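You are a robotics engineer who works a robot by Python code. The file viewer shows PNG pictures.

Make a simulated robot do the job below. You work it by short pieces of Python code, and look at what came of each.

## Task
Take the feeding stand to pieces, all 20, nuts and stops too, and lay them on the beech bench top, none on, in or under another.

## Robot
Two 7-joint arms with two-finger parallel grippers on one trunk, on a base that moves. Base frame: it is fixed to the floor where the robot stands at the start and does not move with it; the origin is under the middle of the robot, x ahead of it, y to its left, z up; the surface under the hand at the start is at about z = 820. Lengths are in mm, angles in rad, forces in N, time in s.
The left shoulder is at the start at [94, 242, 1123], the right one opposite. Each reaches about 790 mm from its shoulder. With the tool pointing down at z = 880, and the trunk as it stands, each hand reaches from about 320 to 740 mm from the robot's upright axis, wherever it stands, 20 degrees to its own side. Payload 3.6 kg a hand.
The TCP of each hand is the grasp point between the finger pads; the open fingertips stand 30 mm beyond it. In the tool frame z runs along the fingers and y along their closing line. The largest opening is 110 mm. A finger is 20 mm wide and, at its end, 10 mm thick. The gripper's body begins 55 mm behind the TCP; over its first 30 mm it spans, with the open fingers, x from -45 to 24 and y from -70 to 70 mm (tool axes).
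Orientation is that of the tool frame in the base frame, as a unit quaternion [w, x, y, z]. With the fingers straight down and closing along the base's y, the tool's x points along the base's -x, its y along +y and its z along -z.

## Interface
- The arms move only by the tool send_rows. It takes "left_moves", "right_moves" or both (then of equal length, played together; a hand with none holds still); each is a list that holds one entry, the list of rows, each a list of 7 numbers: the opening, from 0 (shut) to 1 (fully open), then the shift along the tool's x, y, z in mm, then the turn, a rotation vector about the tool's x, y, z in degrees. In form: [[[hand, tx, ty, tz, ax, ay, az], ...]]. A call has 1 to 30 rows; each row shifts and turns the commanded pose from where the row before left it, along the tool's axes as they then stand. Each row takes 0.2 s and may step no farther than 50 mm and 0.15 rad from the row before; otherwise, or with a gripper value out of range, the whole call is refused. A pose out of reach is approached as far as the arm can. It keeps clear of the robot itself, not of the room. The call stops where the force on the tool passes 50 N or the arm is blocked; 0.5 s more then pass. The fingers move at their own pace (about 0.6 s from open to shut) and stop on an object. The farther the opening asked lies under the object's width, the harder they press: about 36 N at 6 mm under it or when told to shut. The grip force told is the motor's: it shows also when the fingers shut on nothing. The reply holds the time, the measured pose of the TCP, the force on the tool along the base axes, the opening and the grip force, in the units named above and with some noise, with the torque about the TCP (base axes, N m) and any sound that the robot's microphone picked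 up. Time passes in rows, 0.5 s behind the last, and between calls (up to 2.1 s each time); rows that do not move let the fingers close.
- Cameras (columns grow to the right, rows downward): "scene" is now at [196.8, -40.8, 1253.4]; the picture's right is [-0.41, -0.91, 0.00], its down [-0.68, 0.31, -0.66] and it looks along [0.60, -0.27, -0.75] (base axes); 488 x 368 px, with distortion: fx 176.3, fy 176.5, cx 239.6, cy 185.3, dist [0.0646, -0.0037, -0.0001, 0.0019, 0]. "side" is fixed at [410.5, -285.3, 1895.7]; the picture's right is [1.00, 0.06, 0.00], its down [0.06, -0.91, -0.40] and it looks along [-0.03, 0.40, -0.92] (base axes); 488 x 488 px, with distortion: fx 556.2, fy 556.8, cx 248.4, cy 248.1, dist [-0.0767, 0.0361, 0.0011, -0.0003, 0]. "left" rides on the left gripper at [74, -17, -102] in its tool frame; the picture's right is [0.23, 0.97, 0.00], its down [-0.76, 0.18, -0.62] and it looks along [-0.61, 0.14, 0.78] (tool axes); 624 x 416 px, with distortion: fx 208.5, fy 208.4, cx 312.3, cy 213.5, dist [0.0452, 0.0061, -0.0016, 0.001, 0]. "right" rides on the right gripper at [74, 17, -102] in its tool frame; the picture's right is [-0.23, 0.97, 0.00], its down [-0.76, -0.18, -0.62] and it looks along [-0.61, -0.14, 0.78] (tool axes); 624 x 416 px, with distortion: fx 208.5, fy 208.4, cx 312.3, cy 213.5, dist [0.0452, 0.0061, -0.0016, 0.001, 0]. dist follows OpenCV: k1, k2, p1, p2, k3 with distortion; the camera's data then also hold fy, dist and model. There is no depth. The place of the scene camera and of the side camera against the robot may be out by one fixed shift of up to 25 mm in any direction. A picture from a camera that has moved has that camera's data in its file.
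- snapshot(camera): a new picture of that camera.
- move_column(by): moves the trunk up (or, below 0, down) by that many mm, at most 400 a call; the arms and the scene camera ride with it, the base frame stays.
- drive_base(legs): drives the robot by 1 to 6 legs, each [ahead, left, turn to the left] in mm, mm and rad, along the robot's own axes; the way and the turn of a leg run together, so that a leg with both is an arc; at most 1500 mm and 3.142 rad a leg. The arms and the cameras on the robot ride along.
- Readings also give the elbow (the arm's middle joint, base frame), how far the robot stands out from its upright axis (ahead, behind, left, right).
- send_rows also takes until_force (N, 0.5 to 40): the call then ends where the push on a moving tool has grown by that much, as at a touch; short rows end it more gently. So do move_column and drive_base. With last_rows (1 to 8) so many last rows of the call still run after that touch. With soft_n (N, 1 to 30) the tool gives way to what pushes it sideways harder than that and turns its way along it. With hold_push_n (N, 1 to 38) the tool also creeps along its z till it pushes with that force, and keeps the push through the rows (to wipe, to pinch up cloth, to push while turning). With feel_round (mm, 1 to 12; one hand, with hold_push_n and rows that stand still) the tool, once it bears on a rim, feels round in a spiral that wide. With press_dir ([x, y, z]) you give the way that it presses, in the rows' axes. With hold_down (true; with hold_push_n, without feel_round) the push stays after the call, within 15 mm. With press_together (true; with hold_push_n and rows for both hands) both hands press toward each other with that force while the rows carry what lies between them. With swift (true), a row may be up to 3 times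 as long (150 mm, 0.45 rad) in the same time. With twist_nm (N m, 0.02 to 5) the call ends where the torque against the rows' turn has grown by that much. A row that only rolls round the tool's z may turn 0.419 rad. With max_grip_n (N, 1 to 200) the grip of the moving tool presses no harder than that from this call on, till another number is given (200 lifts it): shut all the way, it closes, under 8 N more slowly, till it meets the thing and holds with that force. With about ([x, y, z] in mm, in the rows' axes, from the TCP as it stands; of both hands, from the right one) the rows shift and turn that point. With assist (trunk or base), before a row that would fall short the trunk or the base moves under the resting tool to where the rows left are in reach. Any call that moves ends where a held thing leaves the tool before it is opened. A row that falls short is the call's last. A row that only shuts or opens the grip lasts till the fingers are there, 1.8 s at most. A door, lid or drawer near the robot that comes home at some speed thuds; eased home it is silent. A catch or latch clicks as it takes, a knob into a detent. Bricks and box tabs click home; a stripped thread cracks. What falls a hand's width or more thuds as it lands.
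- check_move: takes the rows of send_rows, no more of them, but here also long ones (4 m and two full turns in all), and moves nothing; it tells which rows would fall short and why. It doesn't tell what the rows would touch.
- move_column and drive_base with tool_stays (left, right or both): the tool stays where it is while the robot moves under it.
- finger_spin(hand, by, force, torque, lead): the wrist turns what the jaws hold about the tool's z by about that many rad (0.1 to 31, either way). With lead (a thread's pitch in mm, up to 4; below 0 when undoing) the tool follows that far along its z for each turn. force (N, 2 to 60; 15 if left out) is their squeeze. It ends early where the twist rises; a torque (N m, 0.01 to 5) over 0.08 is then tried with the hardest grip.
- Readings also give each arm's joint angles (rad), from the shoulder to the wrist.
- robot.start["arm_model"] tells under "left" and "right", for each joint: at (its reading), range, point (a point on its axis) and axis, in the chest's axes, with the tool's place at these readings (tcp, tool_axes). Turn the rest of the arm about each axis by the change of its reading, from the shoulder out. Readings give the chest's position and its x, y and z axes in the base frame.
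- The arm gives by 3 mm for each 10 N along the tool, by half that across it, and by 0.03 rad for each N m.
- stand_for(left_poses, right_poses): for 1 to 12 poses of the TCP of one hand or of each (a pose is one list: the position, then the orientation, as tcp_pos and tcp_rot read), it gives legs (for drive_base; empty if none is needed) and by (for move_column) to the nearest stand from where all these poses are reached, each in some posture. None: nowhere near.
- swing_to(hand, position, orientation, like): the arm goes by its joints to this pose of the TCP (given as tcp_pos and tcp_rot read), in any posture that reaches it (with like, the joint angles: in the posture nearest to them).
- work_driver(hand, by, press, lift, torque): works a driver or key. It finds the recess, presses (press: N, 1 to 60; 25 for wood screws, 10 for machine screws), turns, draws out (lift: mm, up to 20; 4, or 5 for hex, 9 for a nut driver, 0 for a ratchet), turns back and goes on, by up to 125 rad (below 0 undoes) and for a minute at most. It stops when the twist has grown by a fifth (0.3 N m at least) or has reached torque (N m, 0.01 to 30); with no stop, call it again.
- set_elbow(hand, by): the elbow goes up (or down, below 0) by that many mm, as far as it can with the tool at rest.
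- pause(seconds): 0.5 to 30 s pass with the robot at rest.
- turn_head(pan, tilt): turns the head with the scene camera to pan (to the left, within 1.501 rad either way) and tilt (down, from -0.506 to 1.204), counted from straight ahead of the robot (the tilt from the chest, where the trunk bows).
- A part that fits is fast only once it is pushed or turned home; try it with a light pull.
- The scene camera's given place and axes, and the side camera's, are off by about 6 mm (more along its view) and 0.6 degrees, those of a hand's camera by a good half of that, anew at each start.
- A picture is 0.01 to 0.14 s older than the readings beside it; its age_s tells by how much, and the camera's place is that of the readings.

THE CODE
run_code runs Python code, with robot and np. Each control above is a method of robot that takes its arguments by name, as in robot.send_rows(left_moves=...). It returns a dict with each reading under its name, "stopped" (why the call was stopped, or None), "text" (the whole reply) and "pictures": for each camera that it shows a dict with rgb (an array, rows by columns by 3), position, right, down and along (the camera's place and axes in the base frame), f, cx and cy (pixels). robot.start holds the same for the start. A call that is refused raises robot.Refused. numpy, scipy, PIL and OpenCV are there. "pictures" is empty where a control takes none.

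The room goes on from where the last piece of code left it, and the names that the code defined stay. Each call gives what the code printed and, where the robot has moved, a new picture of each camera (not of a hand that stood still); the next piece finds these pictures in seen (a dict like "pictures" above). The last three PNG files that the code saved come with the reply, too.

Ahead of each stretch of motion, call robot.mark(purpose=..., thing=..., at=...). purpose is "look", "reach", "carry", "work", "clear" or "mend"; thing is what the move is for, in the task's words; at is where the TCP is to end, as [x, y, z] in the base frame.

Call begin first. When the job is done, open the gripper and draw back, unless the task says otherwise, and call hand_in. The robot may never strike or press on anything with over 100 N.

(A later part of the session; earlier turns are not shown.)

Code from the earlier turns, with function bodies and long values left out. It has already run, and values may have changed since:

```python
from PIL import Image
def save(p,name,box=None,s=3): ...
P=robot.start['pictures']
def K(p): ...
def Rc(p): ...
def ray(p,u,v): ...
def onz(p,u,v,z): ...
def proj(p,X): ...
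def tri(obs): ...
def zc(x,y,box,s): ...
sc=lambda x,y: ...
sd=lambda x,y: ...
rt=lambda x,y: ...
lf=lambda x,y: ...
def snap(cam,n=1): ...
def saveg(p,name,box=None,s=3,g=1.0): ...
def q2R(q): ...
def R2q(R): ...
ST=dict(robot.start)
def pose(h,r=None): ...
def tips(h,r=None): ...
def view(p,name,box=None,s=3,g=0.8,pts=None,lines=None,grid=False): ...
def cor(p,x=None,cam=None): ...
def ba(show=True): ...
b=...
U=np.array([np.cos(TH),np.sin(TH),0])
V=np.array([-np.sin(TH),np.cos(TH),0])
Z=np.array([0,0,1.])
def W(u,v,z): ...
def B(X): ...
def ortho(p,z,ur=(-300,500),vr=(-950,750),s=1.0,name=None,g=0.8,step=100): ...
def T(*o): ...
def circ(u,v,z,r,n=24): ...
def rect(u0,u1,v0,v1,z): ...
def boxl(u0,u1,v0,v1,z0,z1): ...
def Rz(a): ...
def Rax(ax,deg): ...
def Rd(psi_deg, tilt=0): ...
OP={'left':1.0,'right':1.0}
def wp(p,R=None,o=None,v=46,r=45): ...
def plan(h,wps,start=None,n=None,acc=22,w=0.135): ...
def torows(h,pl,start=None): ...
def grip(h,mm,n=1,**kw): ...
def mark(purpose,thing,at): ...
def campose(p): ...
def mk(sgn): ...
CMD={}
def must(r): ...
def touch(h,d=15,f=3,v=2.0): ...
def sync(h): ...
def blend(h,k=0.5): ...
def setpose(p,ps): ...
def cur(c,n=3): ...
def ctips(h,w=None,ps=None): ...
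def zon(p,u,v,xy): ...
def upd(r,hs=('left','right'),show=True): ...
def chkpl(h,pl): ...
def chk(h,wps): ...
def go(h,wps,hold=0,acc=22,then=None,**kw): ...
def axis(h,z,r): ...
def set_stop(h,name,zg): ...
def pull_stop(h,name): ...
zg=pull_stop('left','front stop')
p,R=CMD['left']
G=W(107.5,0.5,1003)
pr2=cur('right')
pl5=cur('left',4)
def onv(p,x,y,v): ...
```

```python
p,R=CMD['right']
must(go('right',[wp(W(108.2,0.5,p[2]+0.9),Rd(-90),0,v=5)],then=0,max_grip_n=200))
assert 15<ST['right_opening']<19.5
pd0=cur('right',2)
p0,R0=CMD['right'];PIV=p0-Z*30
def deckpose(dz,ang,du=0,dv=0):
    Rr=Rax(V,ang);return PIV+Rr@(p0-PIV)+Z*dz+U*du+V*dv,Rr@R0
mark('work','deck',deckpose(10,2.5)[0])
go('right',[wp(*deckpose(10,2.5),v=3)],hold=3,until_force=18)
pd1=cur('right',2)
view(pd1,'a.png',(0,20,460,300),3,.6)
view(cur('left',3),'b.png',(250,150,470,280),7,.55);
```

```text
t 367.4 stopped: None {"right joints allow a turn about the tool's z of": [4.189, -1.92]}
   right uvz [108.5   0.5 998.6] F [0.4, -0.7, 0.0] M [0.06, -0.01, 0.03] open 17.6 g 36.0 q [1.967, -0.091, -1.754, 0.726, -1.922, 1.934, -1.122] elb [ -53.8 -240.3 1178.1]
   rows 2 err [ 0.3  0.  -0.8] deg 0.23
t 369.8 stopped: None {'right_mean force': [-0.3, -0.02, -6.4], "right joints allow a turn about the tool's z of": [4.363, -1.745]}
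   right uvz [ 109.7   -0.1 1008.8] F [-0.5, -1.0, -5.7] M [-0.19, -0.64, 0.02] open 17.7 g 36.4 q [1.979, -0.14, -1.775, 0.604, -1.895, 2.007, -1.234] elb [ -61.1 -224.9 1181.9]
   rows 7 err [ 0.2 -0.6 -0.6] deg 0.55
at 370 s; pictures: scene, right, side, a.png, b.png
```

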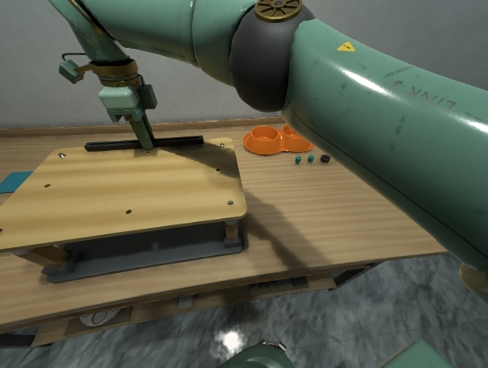

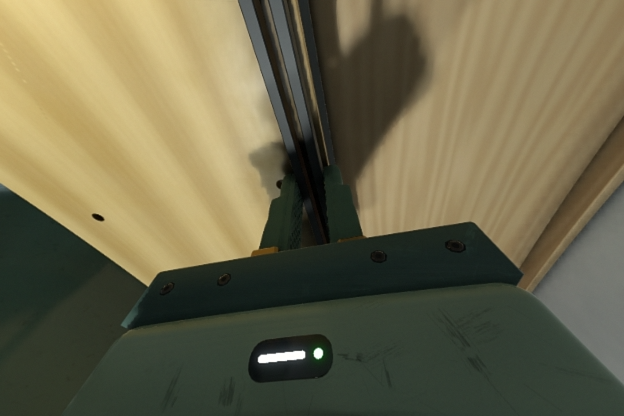

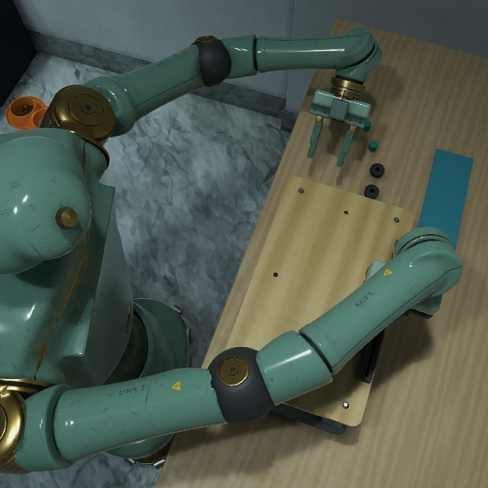

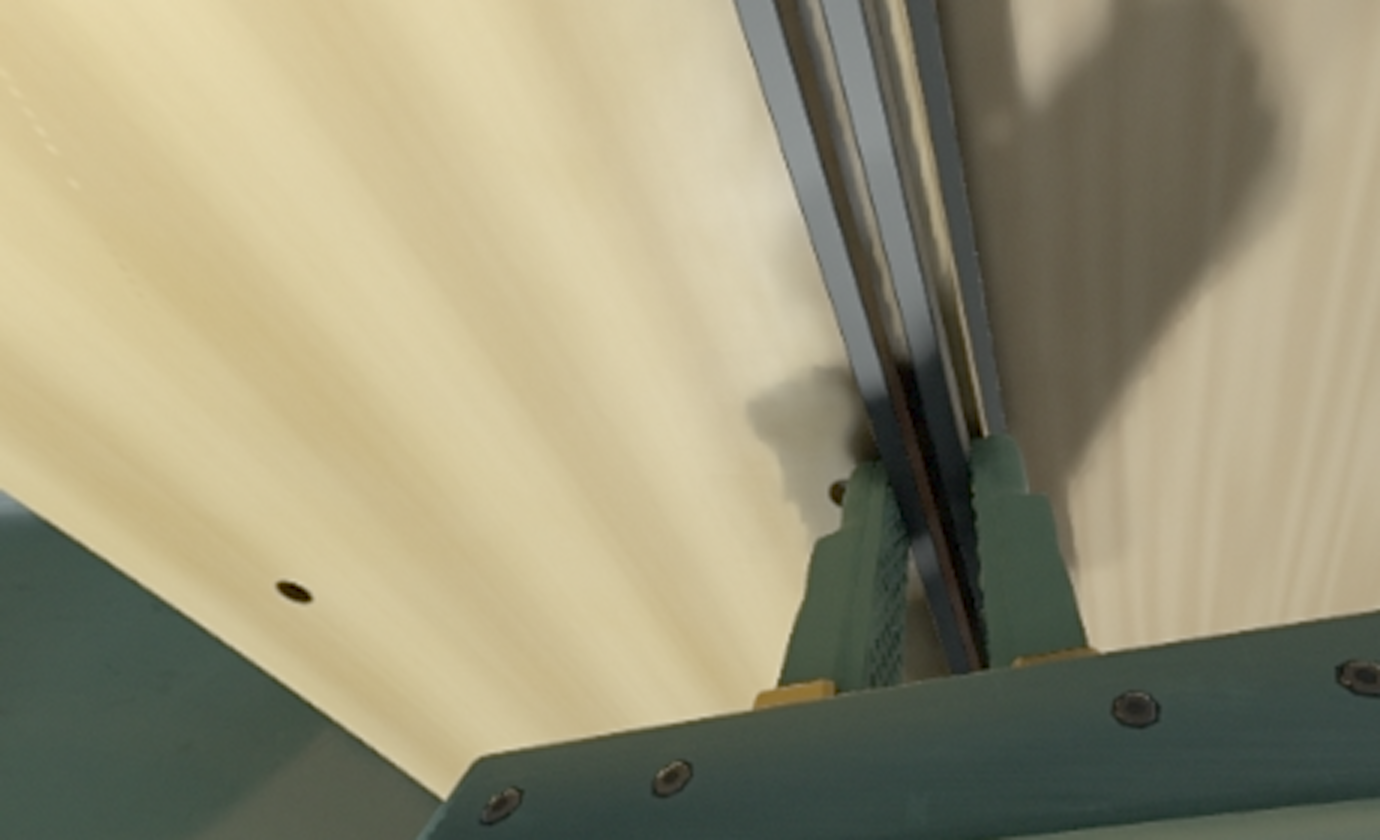

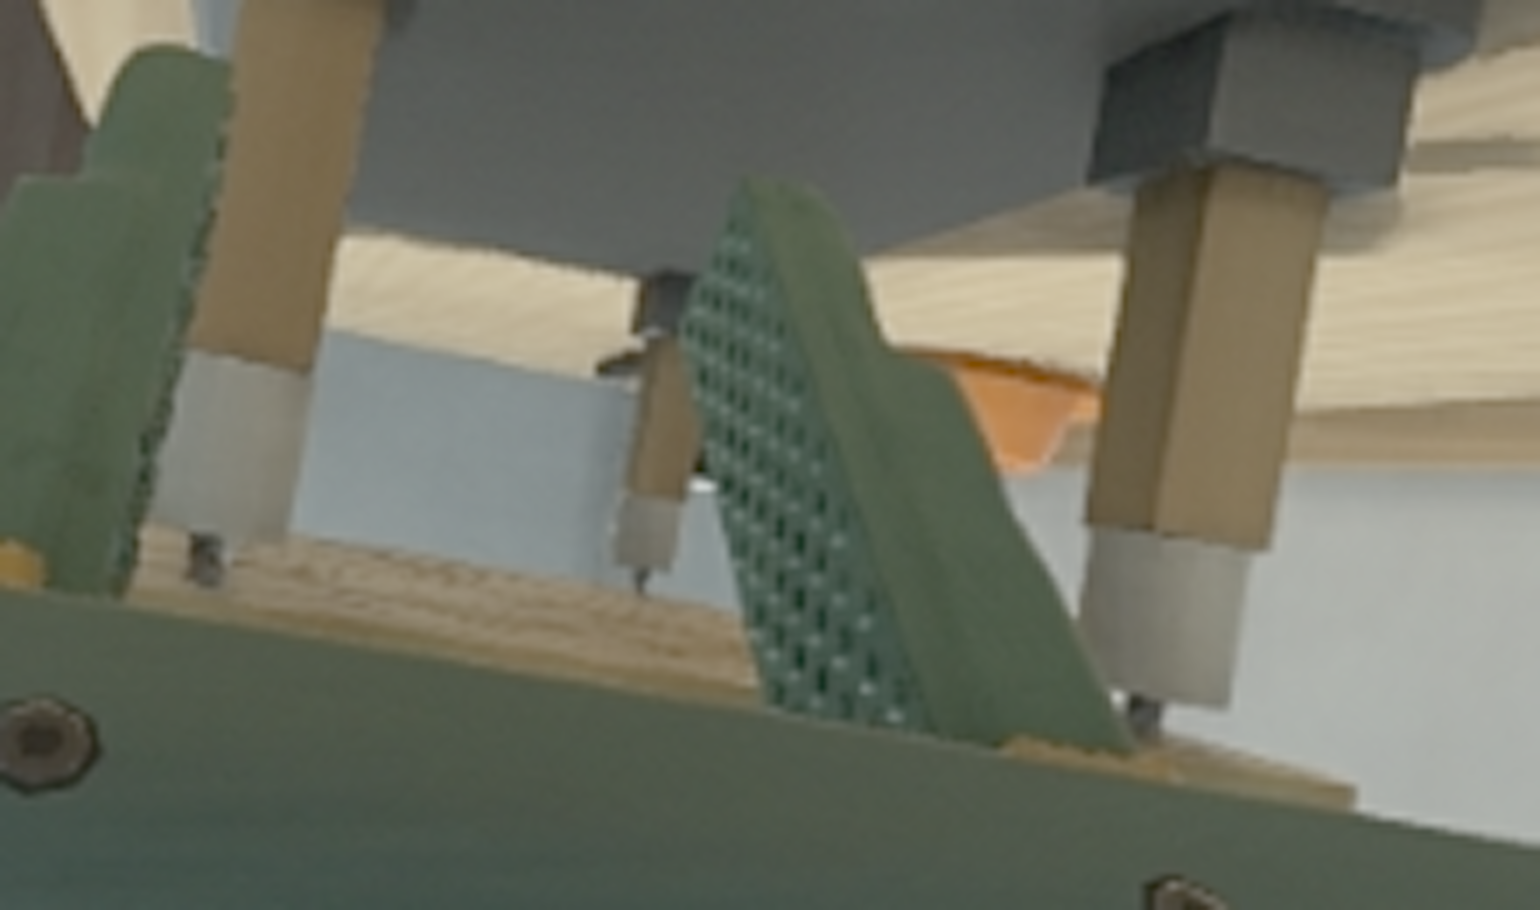

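```python
def blob(p,u,v,r=12):
    a=np.asarray(p['rgb']).astype(float).mean(2)[int(v)-r:int(v)+r+1,int(u)-r:int(u)+r+1]
    w=np.clip(np.median(a)*.75-a,0,None);yy,xx=np.mgrid[-r:r+1,-r:r+1]
    return round(int(u)+(w*xx).sum()/w.sum(),2),round(int(v)+(w*yy).sum()/w.sum(),2)
print(blob(pd0,90,223),blob(pd1,97,217),blob(seen['right'],97,217),blob(snap('right'),97,217))
go('right',[wp(*deckpose(30,2.5),v=5,r=0),wp(*deckpose(50,2.7),v=5)],until_force=12)
pd2=cur('right',2);print(blob(pd2,97,217))
view(cur('left',3),'b.png',(250,150,470,280),5,.55);
```

```text
(np.float64(88.75), np.float64(222.89)) (np.float64(97.61), np.float64(216.93)) (np.float64(97.62), np.float64(216.93)) (np.float64(97.62), np.float64(216.93))
t 372.1 stopped: None {"right joints allow a turn about the tool's z of": [4.363, -1.571]}
   right uvz [ 109.8    0.2 1050.4] F [0.6, -0.3, -6.5] M [-0.19, -0.61, -0.01] open 17.8 g 36.3 q [2.047, -0.197, -1.808, 0.475, -1.885, 2.114, -1.349] elb [ -71.5 -213.  1200.6]
   rows 9 err [ 0.2 -0.3  1. ] deg 0.56
(np.float64(99.15), np.float64(215.75))
at 372 s; pictures: scene, right, side, b.png
```

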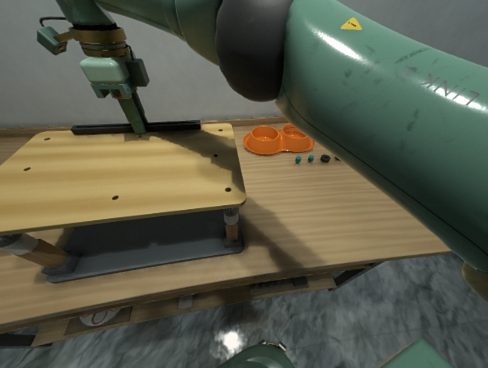

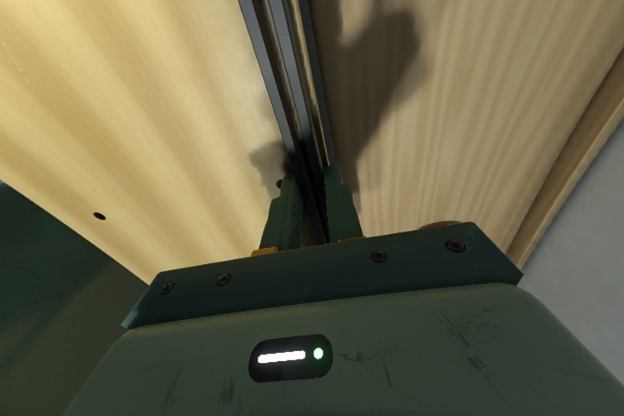

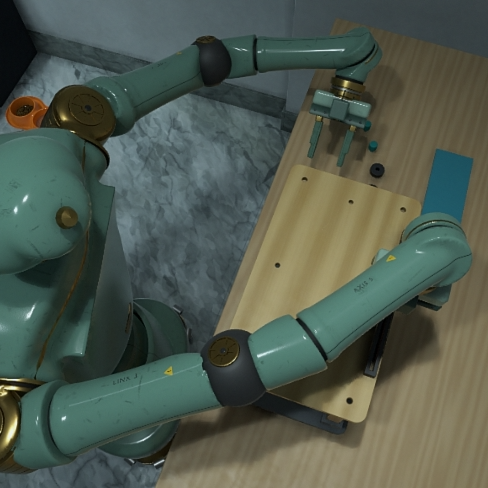

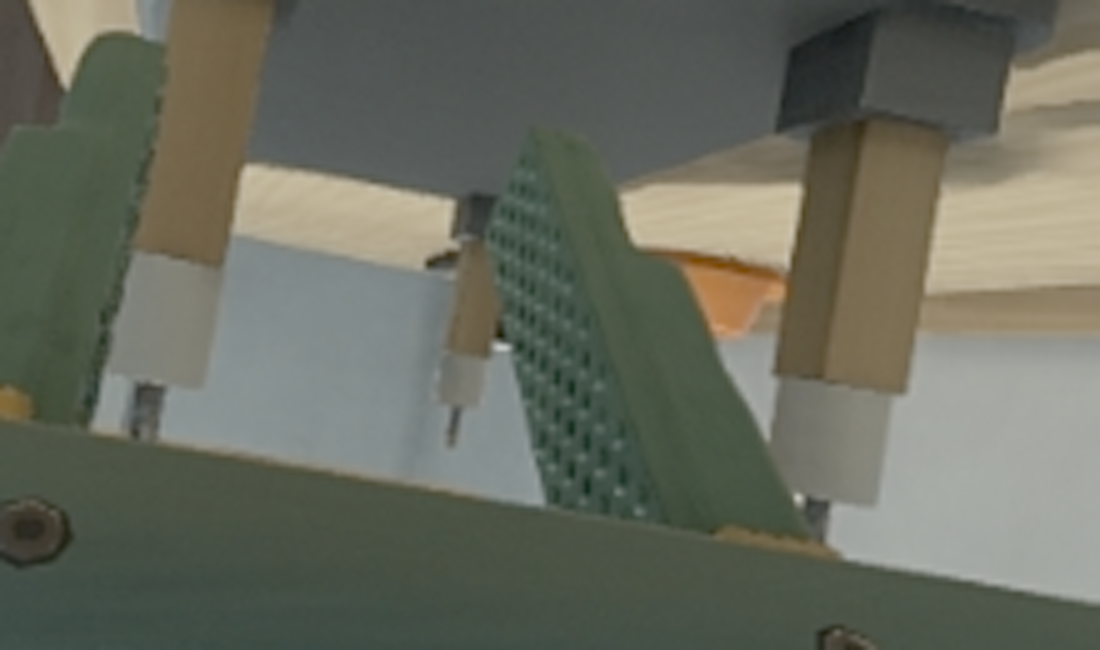

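```python
mark('carry','deck',deckpose(-138,3.7,-15,-530)[0])
must(go('right',[wp(*deckpose(52,3.4,-15,-530),v=42,r=70),wp(*deckpose(-127,3.7,-15,-530),v=30)],acc=11))
pd3=cur('right',2);b=blob(pd3,102,214);print(b)
def deck_tilt(p,b):
    o,d=ray(p,*b);c,R=p['tcp'];pv=c+R@np.array([0,0,31])
    from scipy.optimize import brentq
    t=brentq(lambda t:np.linalg.norm(o+t*d-pv)-190.5,150,500);X=o+t*d
    return np.degrees(np.arcsin((X[2]-pv[2])/190.5)),B(X)
print(deck_tilt(pd0,blob(pd0,90,223)),deck_tilt(pd1,blob(pd1,97,217)),deck_tilt(pd2,blob(pd2,97,217)),deck_tilt(pd3,b))
```

```text
t 375.5 stopped: stopped in row 15 (right hand): the held thing left the tool; the commanded pose is now the measured one {"right joints allow a turn about the tool's z of": [5.061, -1.222]}
   right uvz [  93.5 -486.4 1048.2] F [-0.4, -0.4, -0.1] M [0.01, -0.02, -0.02] open 0.0 g 28.2 q [2.436, 1.237, -2.053, 1.599, -2.108, 2.197, -1.737] elb [-145.4 -623.6 1191.7]
   rows 22 err [ -1.6  43.1 175.9] deg 0.56
Traceback (most recent call last):
  File "code44", line 3, in <module>
    must(go('right',[wp(*deckpose(52,3.4,-15,-530),v=42,r=70),wp(*deckpose(-127,3.7,-15,-530),v=30)],acc=11))
    ~~~~^^^^^^^^^^^^^^^^^^^^^^^^^^^^^^^^^^^^^^^^^^^^^^^^^^^^^^^^^^^^^^^^^^^^^^^^^^^^^^^^^^^^^^^^^^^^^^^^^^^^^
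  File "code13", line 29, in must
    def must(r): assert not r['stopped'], r['stopped']
                        ^^^^^^^^^^^^^^^^
AssertionError: stopped in row 15 (right hand): the held thing left the tool; the commanded pose is now the measured one
at 376 s; pictures: scene, right, side
```

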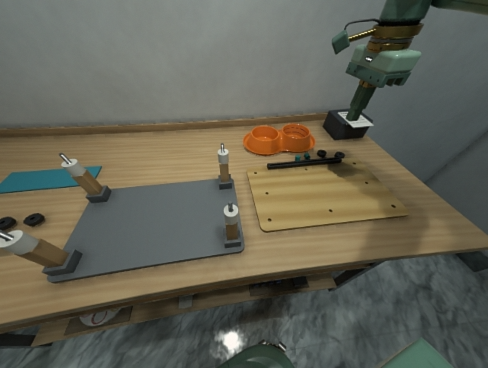

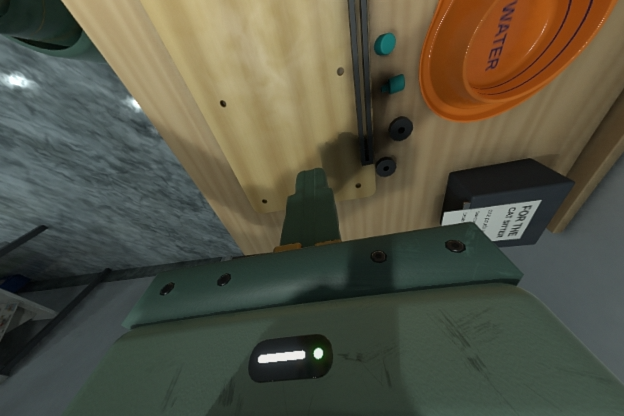

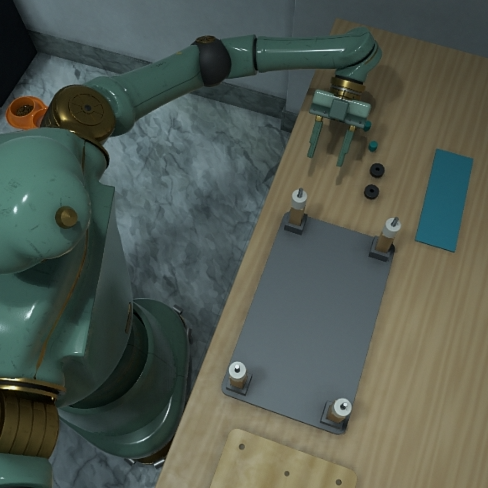

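```python
print(ST['text'])
pr6=cur('right',4);ps6=cur('scene',6);pd6=cur('side',5)
view(pr6,'a.png',(300,0,480,220),6,.7)
Image.fromarray(np.hstack([ortho(pr6,830,(-190,300),(-720,-180),1.5,step=50),ortho(ps6,830,(-190,300),(-720,-180),1.5,step=50)])).save('b.png')
ortho(pd6,830,(-190,300),(-400,520),1.7,'c.png',step=50);
```

```text
time_s: 375.5
left_tcp_pos: [529.7, 348.4, 934.7]
left_tcp_rot: [0.255, 0.725, 0.544, -0.338]
left_contact_force: [0.1, 0.0, 0.2]
left_wrist_torque: [0.0, -0.01, -0.02]
left_opening: 49.6
left_grip_force: 0.0
left_joint angles: [1.203, 0.895, -0.744, 1.114, 2.859, -2.353, -0.742]
left_elbow: [279.1, 472.9, 1028.0]
right_tcp_pos: [470.1, -461.9, 1048.2]
right_tcp_rot: [-0.021, 0.798, 0.602, -0.019]
right_contact_force: [-0.4, -0.4, -0.1]
right_wrist_torque: [0.01, -0.02, -0.02]
right_opening: 0.0
right_grip_force: 28.2
right_joint angles: [2.436, 1.237, -2.053, 1.599, -2.108, 2.197, -1.737]
right_elbow: [202.8, -528.7, 1191.7]
right joints allow a turn about the tool's z of: [5.061, -1.222]
trunk travel left (down, up): [-242.0, 521.0]
robot x, y, heading: [0.5, 1.3, 0.002]
stands out: [631.0, 270.0, 556.0, 593.0]
chest position: [74.7, -0.3, 1129.8]
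chest axes: [[0.9788, 0.0, -0.2047], [-0.0001, 1.0, -0.0004], [0.2047, 0.0004, 0.9788]]
head pan, tilt: [-0.424, 0.845]
stopped in row 15 (right hand): the held thing left the tool; the commanded pose is now the measured one
at 376 s; pictures: a.png, b.png, c.png
```

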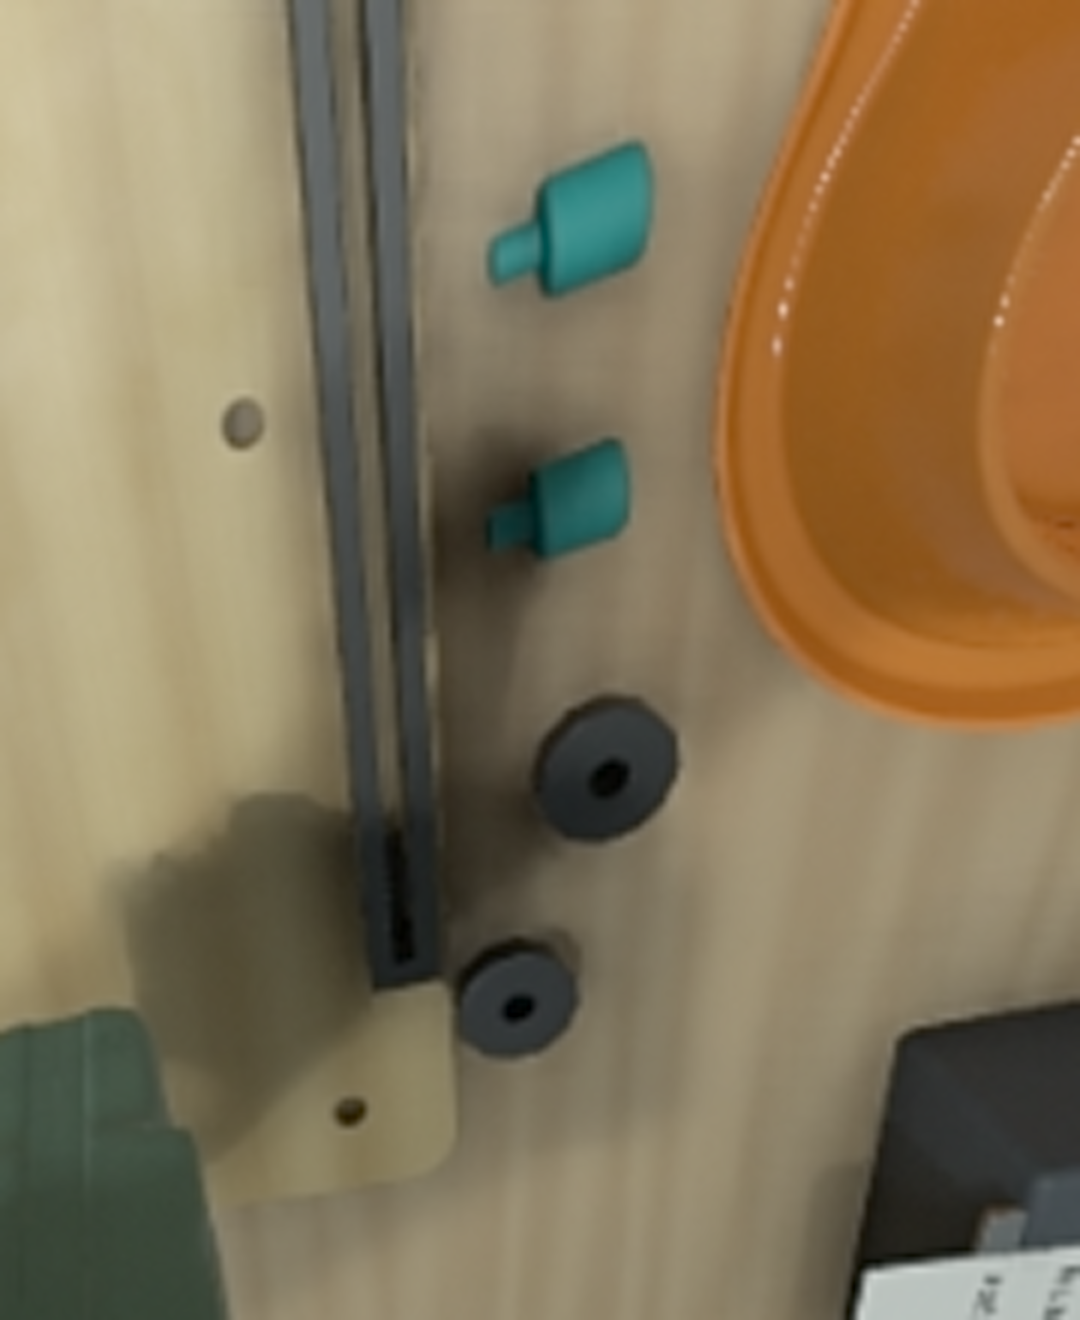

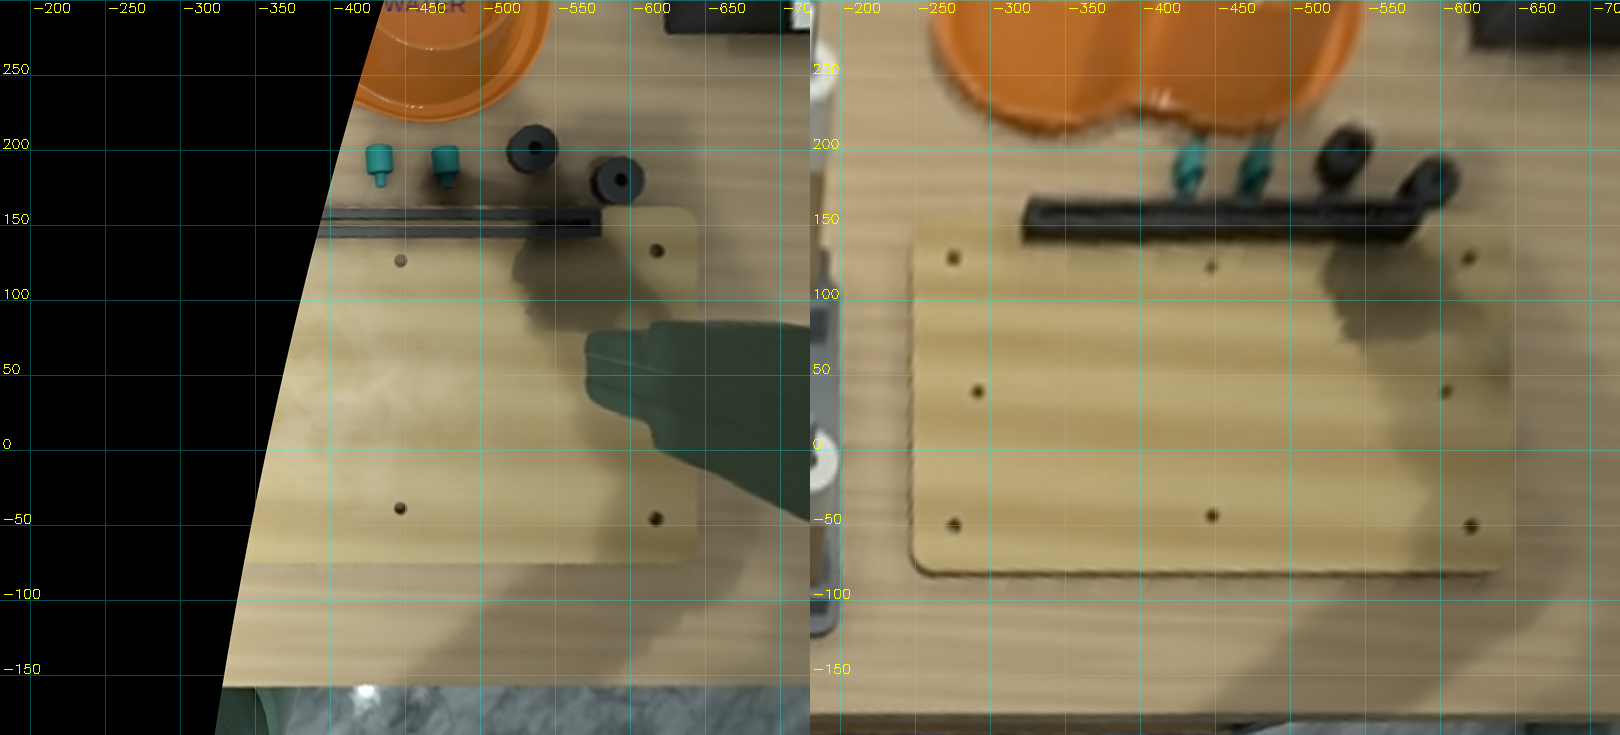

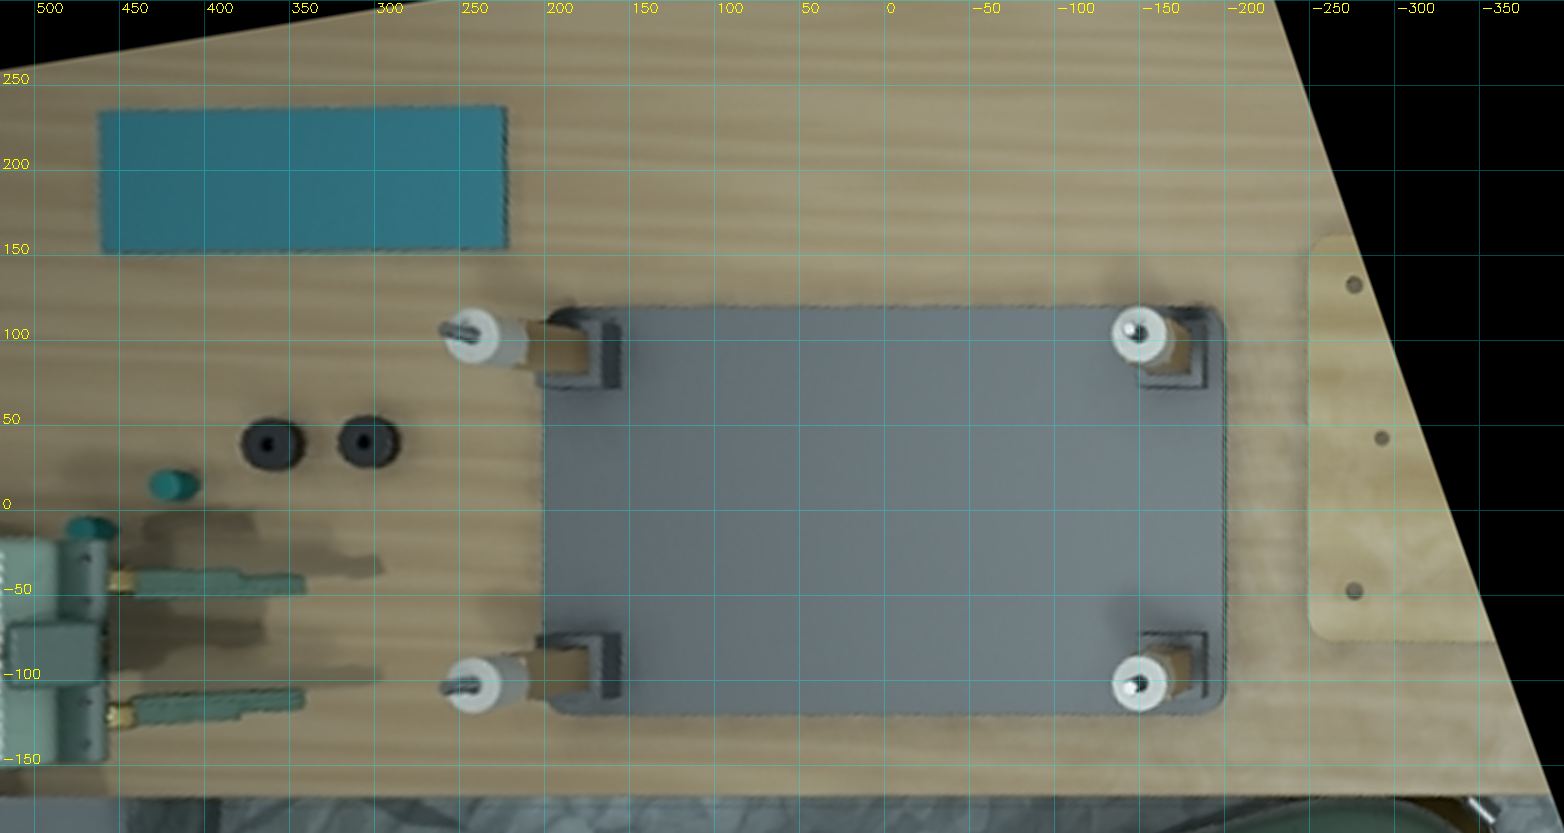

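```python
XN=onz(pr6,*zc(518,1008,(300,0),6),834);print(B(XN),B(onz(pr6,*zc(608,776,(300,0),6),834)))
print('paper corner',T((ps6,374,124.3),(P['right'],*zc(180,266,(115,220),14))))
OP['right']=0.0
G=np.array([XN[0],XN[1],853])
mark('mend','nut touching the deck',G)
must(go('right',[wp(G+Z*70,Rd(-172),46,r=35),wp(G+Z*24,Rd(-180),v=15)]))
blend('right',0.5)
pr2=cur('right');view(pr2,'a.png',(230,110,400,240),7,.6,pts=ctips('right',48),lines=[axis('right',834,15.5),axis('right',834,4)]);
```

```text
[ 179.7 -591.6  834. ] [ 200.5 -534.5  834. ]
paper corner (array([ 240.2, -722.2,  899.7]), [0.3, 0.3])
t 380.1 stopped: None {"right joints allow a turn about the tool's z of": [3.316, -2.618]}
   right uvz [ 182.  -589.5  877.3] F [-0.2, -0.7, 0.0] M [0.0, 0.0, 0.04] open 45.5 g 0.0 q [1.801, 1.134, -1.84, 0.99, -1.918, 1.642, -0.374] elb [-103.4 -594.3 1121.7]
   rows 16 err [2.4 2.1 0.3] deg 0.21
at 380 s; pictures: scene, right, side, a.png
```

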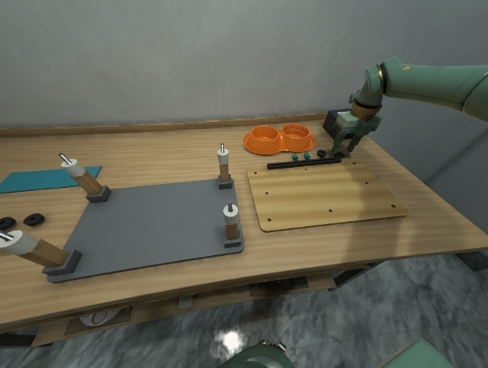

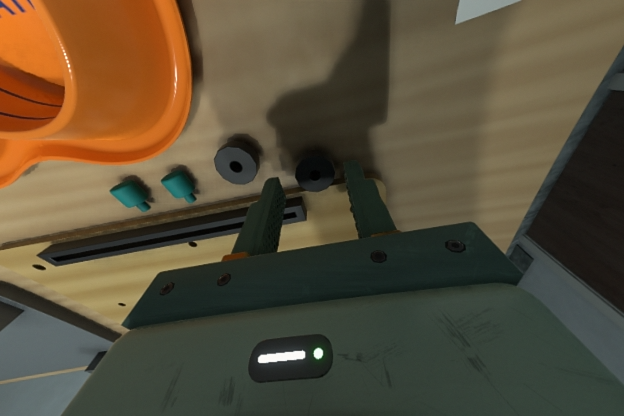

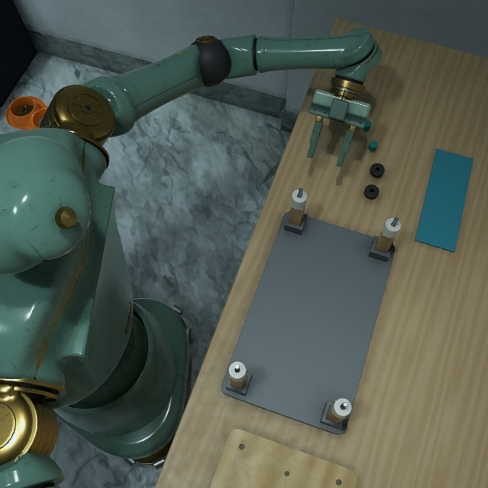

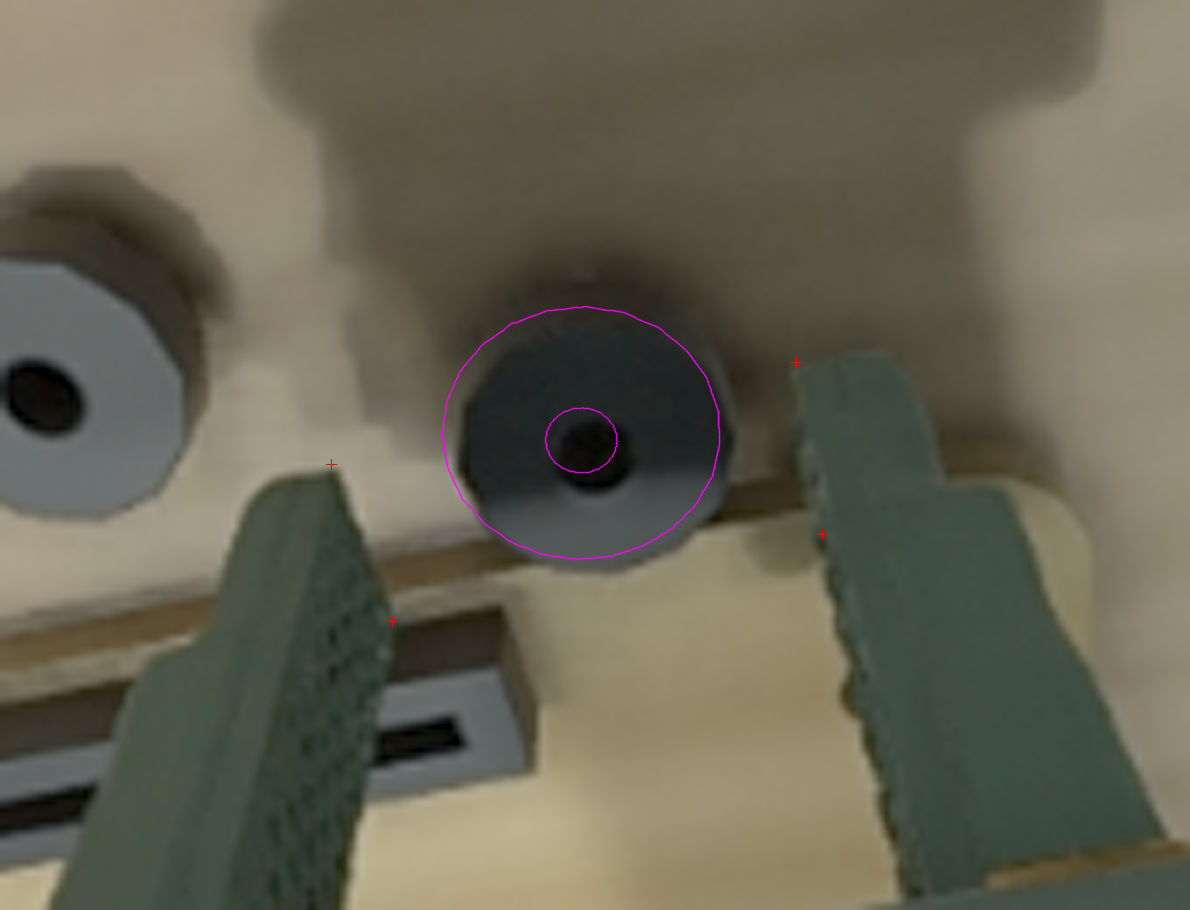

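```python
X=onz(pr2,*zc(596,456,(230,110),7),834);print(B(X))
G=np.array([X[0],X[1],854.5])+U*1.5
mark('mend','nut touching the deck',G+U*20)
must(go('right',[wp(G,v=12)]))
grip('right',0,1,max_grip_n=20);assert 28<ST['right_opening']<33
must(go('right',[wp(G+U*8+Z*6,v=10),wp(G+U*20+Z*4,v=10,r=3),wp(G+U*20,v=4)]))
grip('right',44);blend('right')
view(cur('right',1),'b.png',(150,80,440,260),4,.6)
p,R=CMD['right']
G=W(90,-171.3,966)
mark('reach','rear right spacer',G)
must(go('right',[wp(p+Z*100-U*10,r=55),wp(W(130,-330,1040),Rd(-110),48,r=80),wp(G+Z*74,Rd(-85),r=22),wp(G+Z*30,v=16)]))
blend('right',0.3)
def studl(h):
    p=B(CMD[h][0]);return [circ(p[0],p[1],981.8,3.3),circ(p[0],p[1],958,14)]
pr2=cur('right');view(pr2,'a.png',(230,110,400,240),8,.7,pts=ctips('right',50),lines=studl('right'));
```

```text
[ 178.6 -591.7  834. ]
t 381.1 stopped: None {"right joints allow a turn about the tool's z of": [3.316, -2.618]}
   right uvz [ 179.7 -591.3  855.5] F [0.0, 0.0, -0.2] M [0.0, 0.02, 0.01] open 45.5 g 0.1 q [1.737, 1.124, -1.824, 0.97, -1.887, 1.578, -0.358] elb [-103.9 -593.1 1109.6]
   rows 3 err [-0.3  0.5  1. ] deg 0.09
t 382.4 stopped: None {'right_mean force': [0.12, -0.12, 0.0], "right joints allow a turn about the tool's z of": [3.316, -2.618]}
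   right uvz [ 180.3 -591.5  855.3] F [-1.4, -0.3, 2.7] M [0.01, 0.03, 0.01] open 30.9 g 21.3 q [1.735, 1.119, -1.824, 0.962, -1.885, 1.581, -0.363] elb [-102.2 -593.  1108.4]
t 383.5 stopped: None {"right joints allow a turn about the tool's z of": [3.491, -2.443]}
   right uvz [ 200.5 -592.6  855.8] F [1.0, -0.1, -0.4] M [0.0, 0.02, 0.0] open 30.9 g 21.0 q [1.714, 1.026, -1.815, 0.794, -1.857, 1.595, -0.447] elb [ -81.  -569.5 1106.6]
   rows 4 err [ 0.4 -0.8  1.3] deg 0.09
t 384.1 stopped: None {'right_mean force': [0.19, 0.36, -0.09], "right joints allow a turn about the tool's z of": [3.491, -2.443]}
   right uvz [ 199.8 -592.2  855.3] F [-0.4, 0.7, 0.5] M [0.0, 0.01, -0.02] open 44.0 g 0.1 q [1.714, 1.03, -1.815, 0.799, -1.857, 1.592, -0.442] elb [ -84.5 -570.4 1105.8]
t 388.4 stopped: None {"right joints allow a turn about the tool's z of": [4.363, -1.92]}
   right uvz [  89.9 -169.3  996.1] F [0.8, 0.1, -0.7] M [0.02, 0.0, 0.0] open 47.9 g 0.0 q [2.063, 0.541, -1.794, 1.546, -1.897, 1.822, -0.981] elb [ -29.2 -432.1 1197.7]
   rows 19 err [-0.1  2.   0.1] deg 0.22
at 388 s; pictures: scene, right, side, b.png, a.png
```

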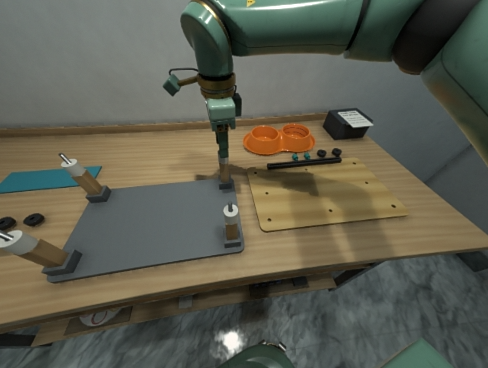

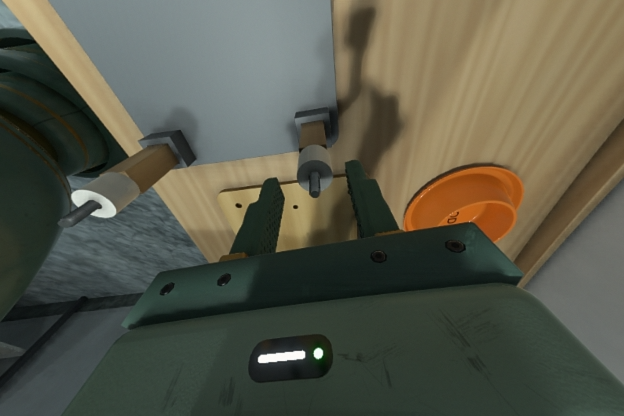

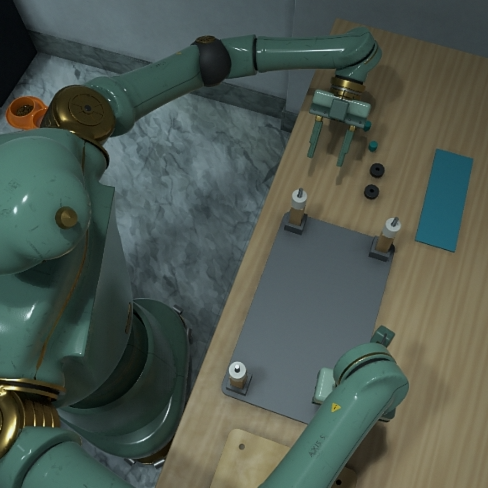

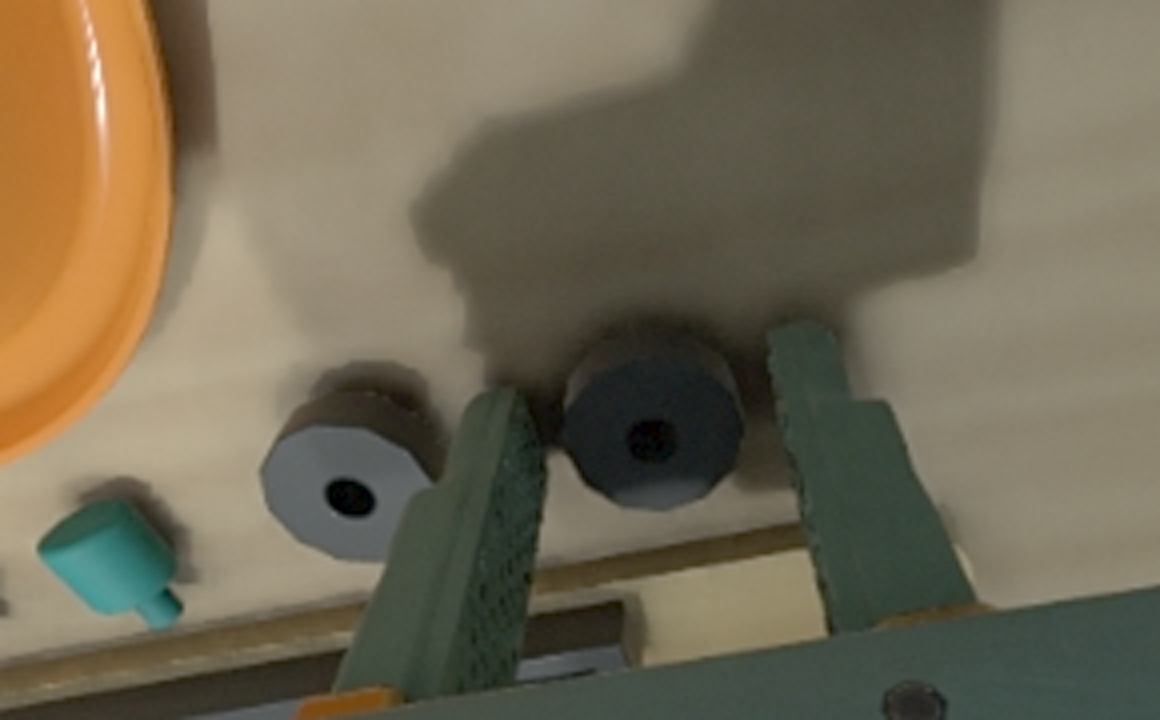

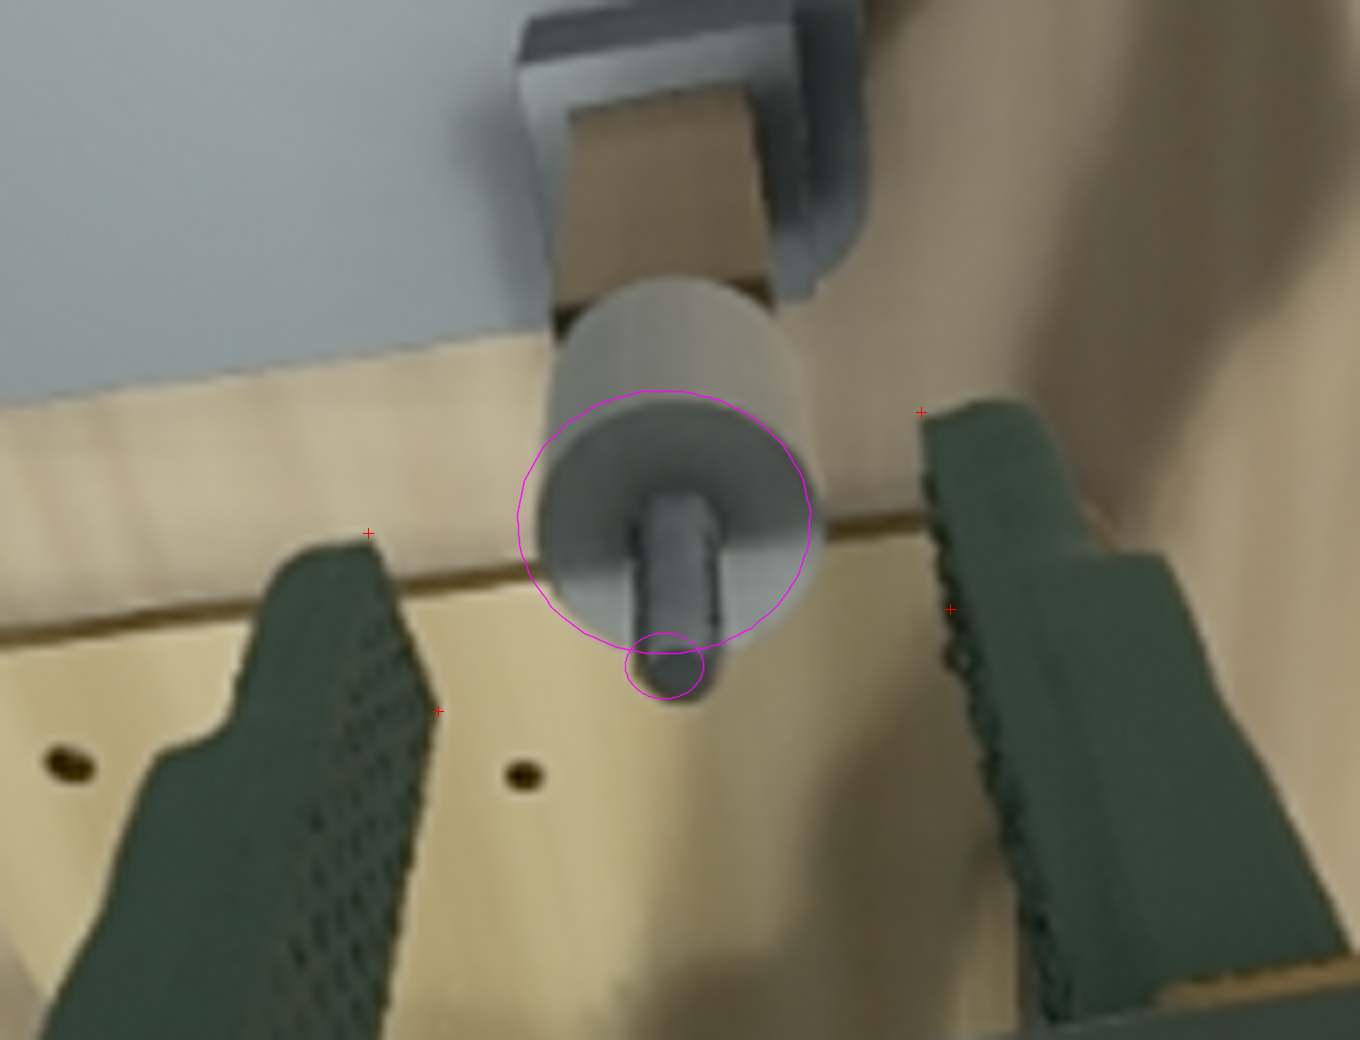

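```python
X=onz(pr2,*zc(680,536,(230,110),8),958);print(B(X),B(onz(pr2,*zc(678,669,(230,110),8),981.8)))
def pull_spacer(h,name,X):
    must(go(h,[wp([X[0],X[1],966],v=15)]))
    grip(h,0,1,max_grip_n=22);assert 25<ST[h+'_opening']<30
    p,R=CMD[h]
    mark('work',name,p+Z*60)
    return go(h,[wp(p+Z*60,v=5)],until_force=10)
pull_spacer('right','rear right spacer',X)
view(cur('scene',3),'a.png',(170,90,290,260),7,.7);
```

```text
[  91.4 -171.6  958. ] [  91.1 -171.2  981.8]
t 389.3 stopped: None {"right joints allow a turn about the tool's z of": [4.363, -2.094]}
   right uvz [  92.1 -171.3  965.7] F [0.3, -0.1, 0.6] M [-0.02, -0.02, 0.02] open 47.9 g 0.0 q [2.005, 0.548, -1.803, 1.555, -1.922, 1.766, -0.951] elb [ -25.3 -434.9 1181.5]
   rows 3 err [ 0.7  0.4 -0.3] deg 0.15
t 390.3 stopped: None {'right_mean force': [-0.17, 0.15, 0.23], "right joints allow a turn about the tool's z of": [4.363, -2.094]}
   right uvz [  91.7 -172.3  966.8] F [-0.3, -0.3, 1.2] M [-0.03, 0.06, -0.01] open 26.8 g 20.3 q [2.005, 0.546, -1.805, 1.552, -1.918, 1.768, -0.962] elb [ -24.6 -436.4 1183.6]
t 393.4 stopped: None {"right joints allow a turn about the tool's z of": [4.538, -1.92]}
   right uvz [  92.7 -171.9 1026.7] F [0.3, -0.3, -0.4] M [0.01, 0.04, 0.0] open 26.8 g 20.3 q [2.124, 0.531, -1.796, 1.51, -1.871, 1.881, -1.047] elb [ -33.6 -431.3 1214.4]
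   rows 13 err [ 1.3 -0.3  0.7] deg 0.52
at 393 s; pictures: scene, right, side, a.png
```

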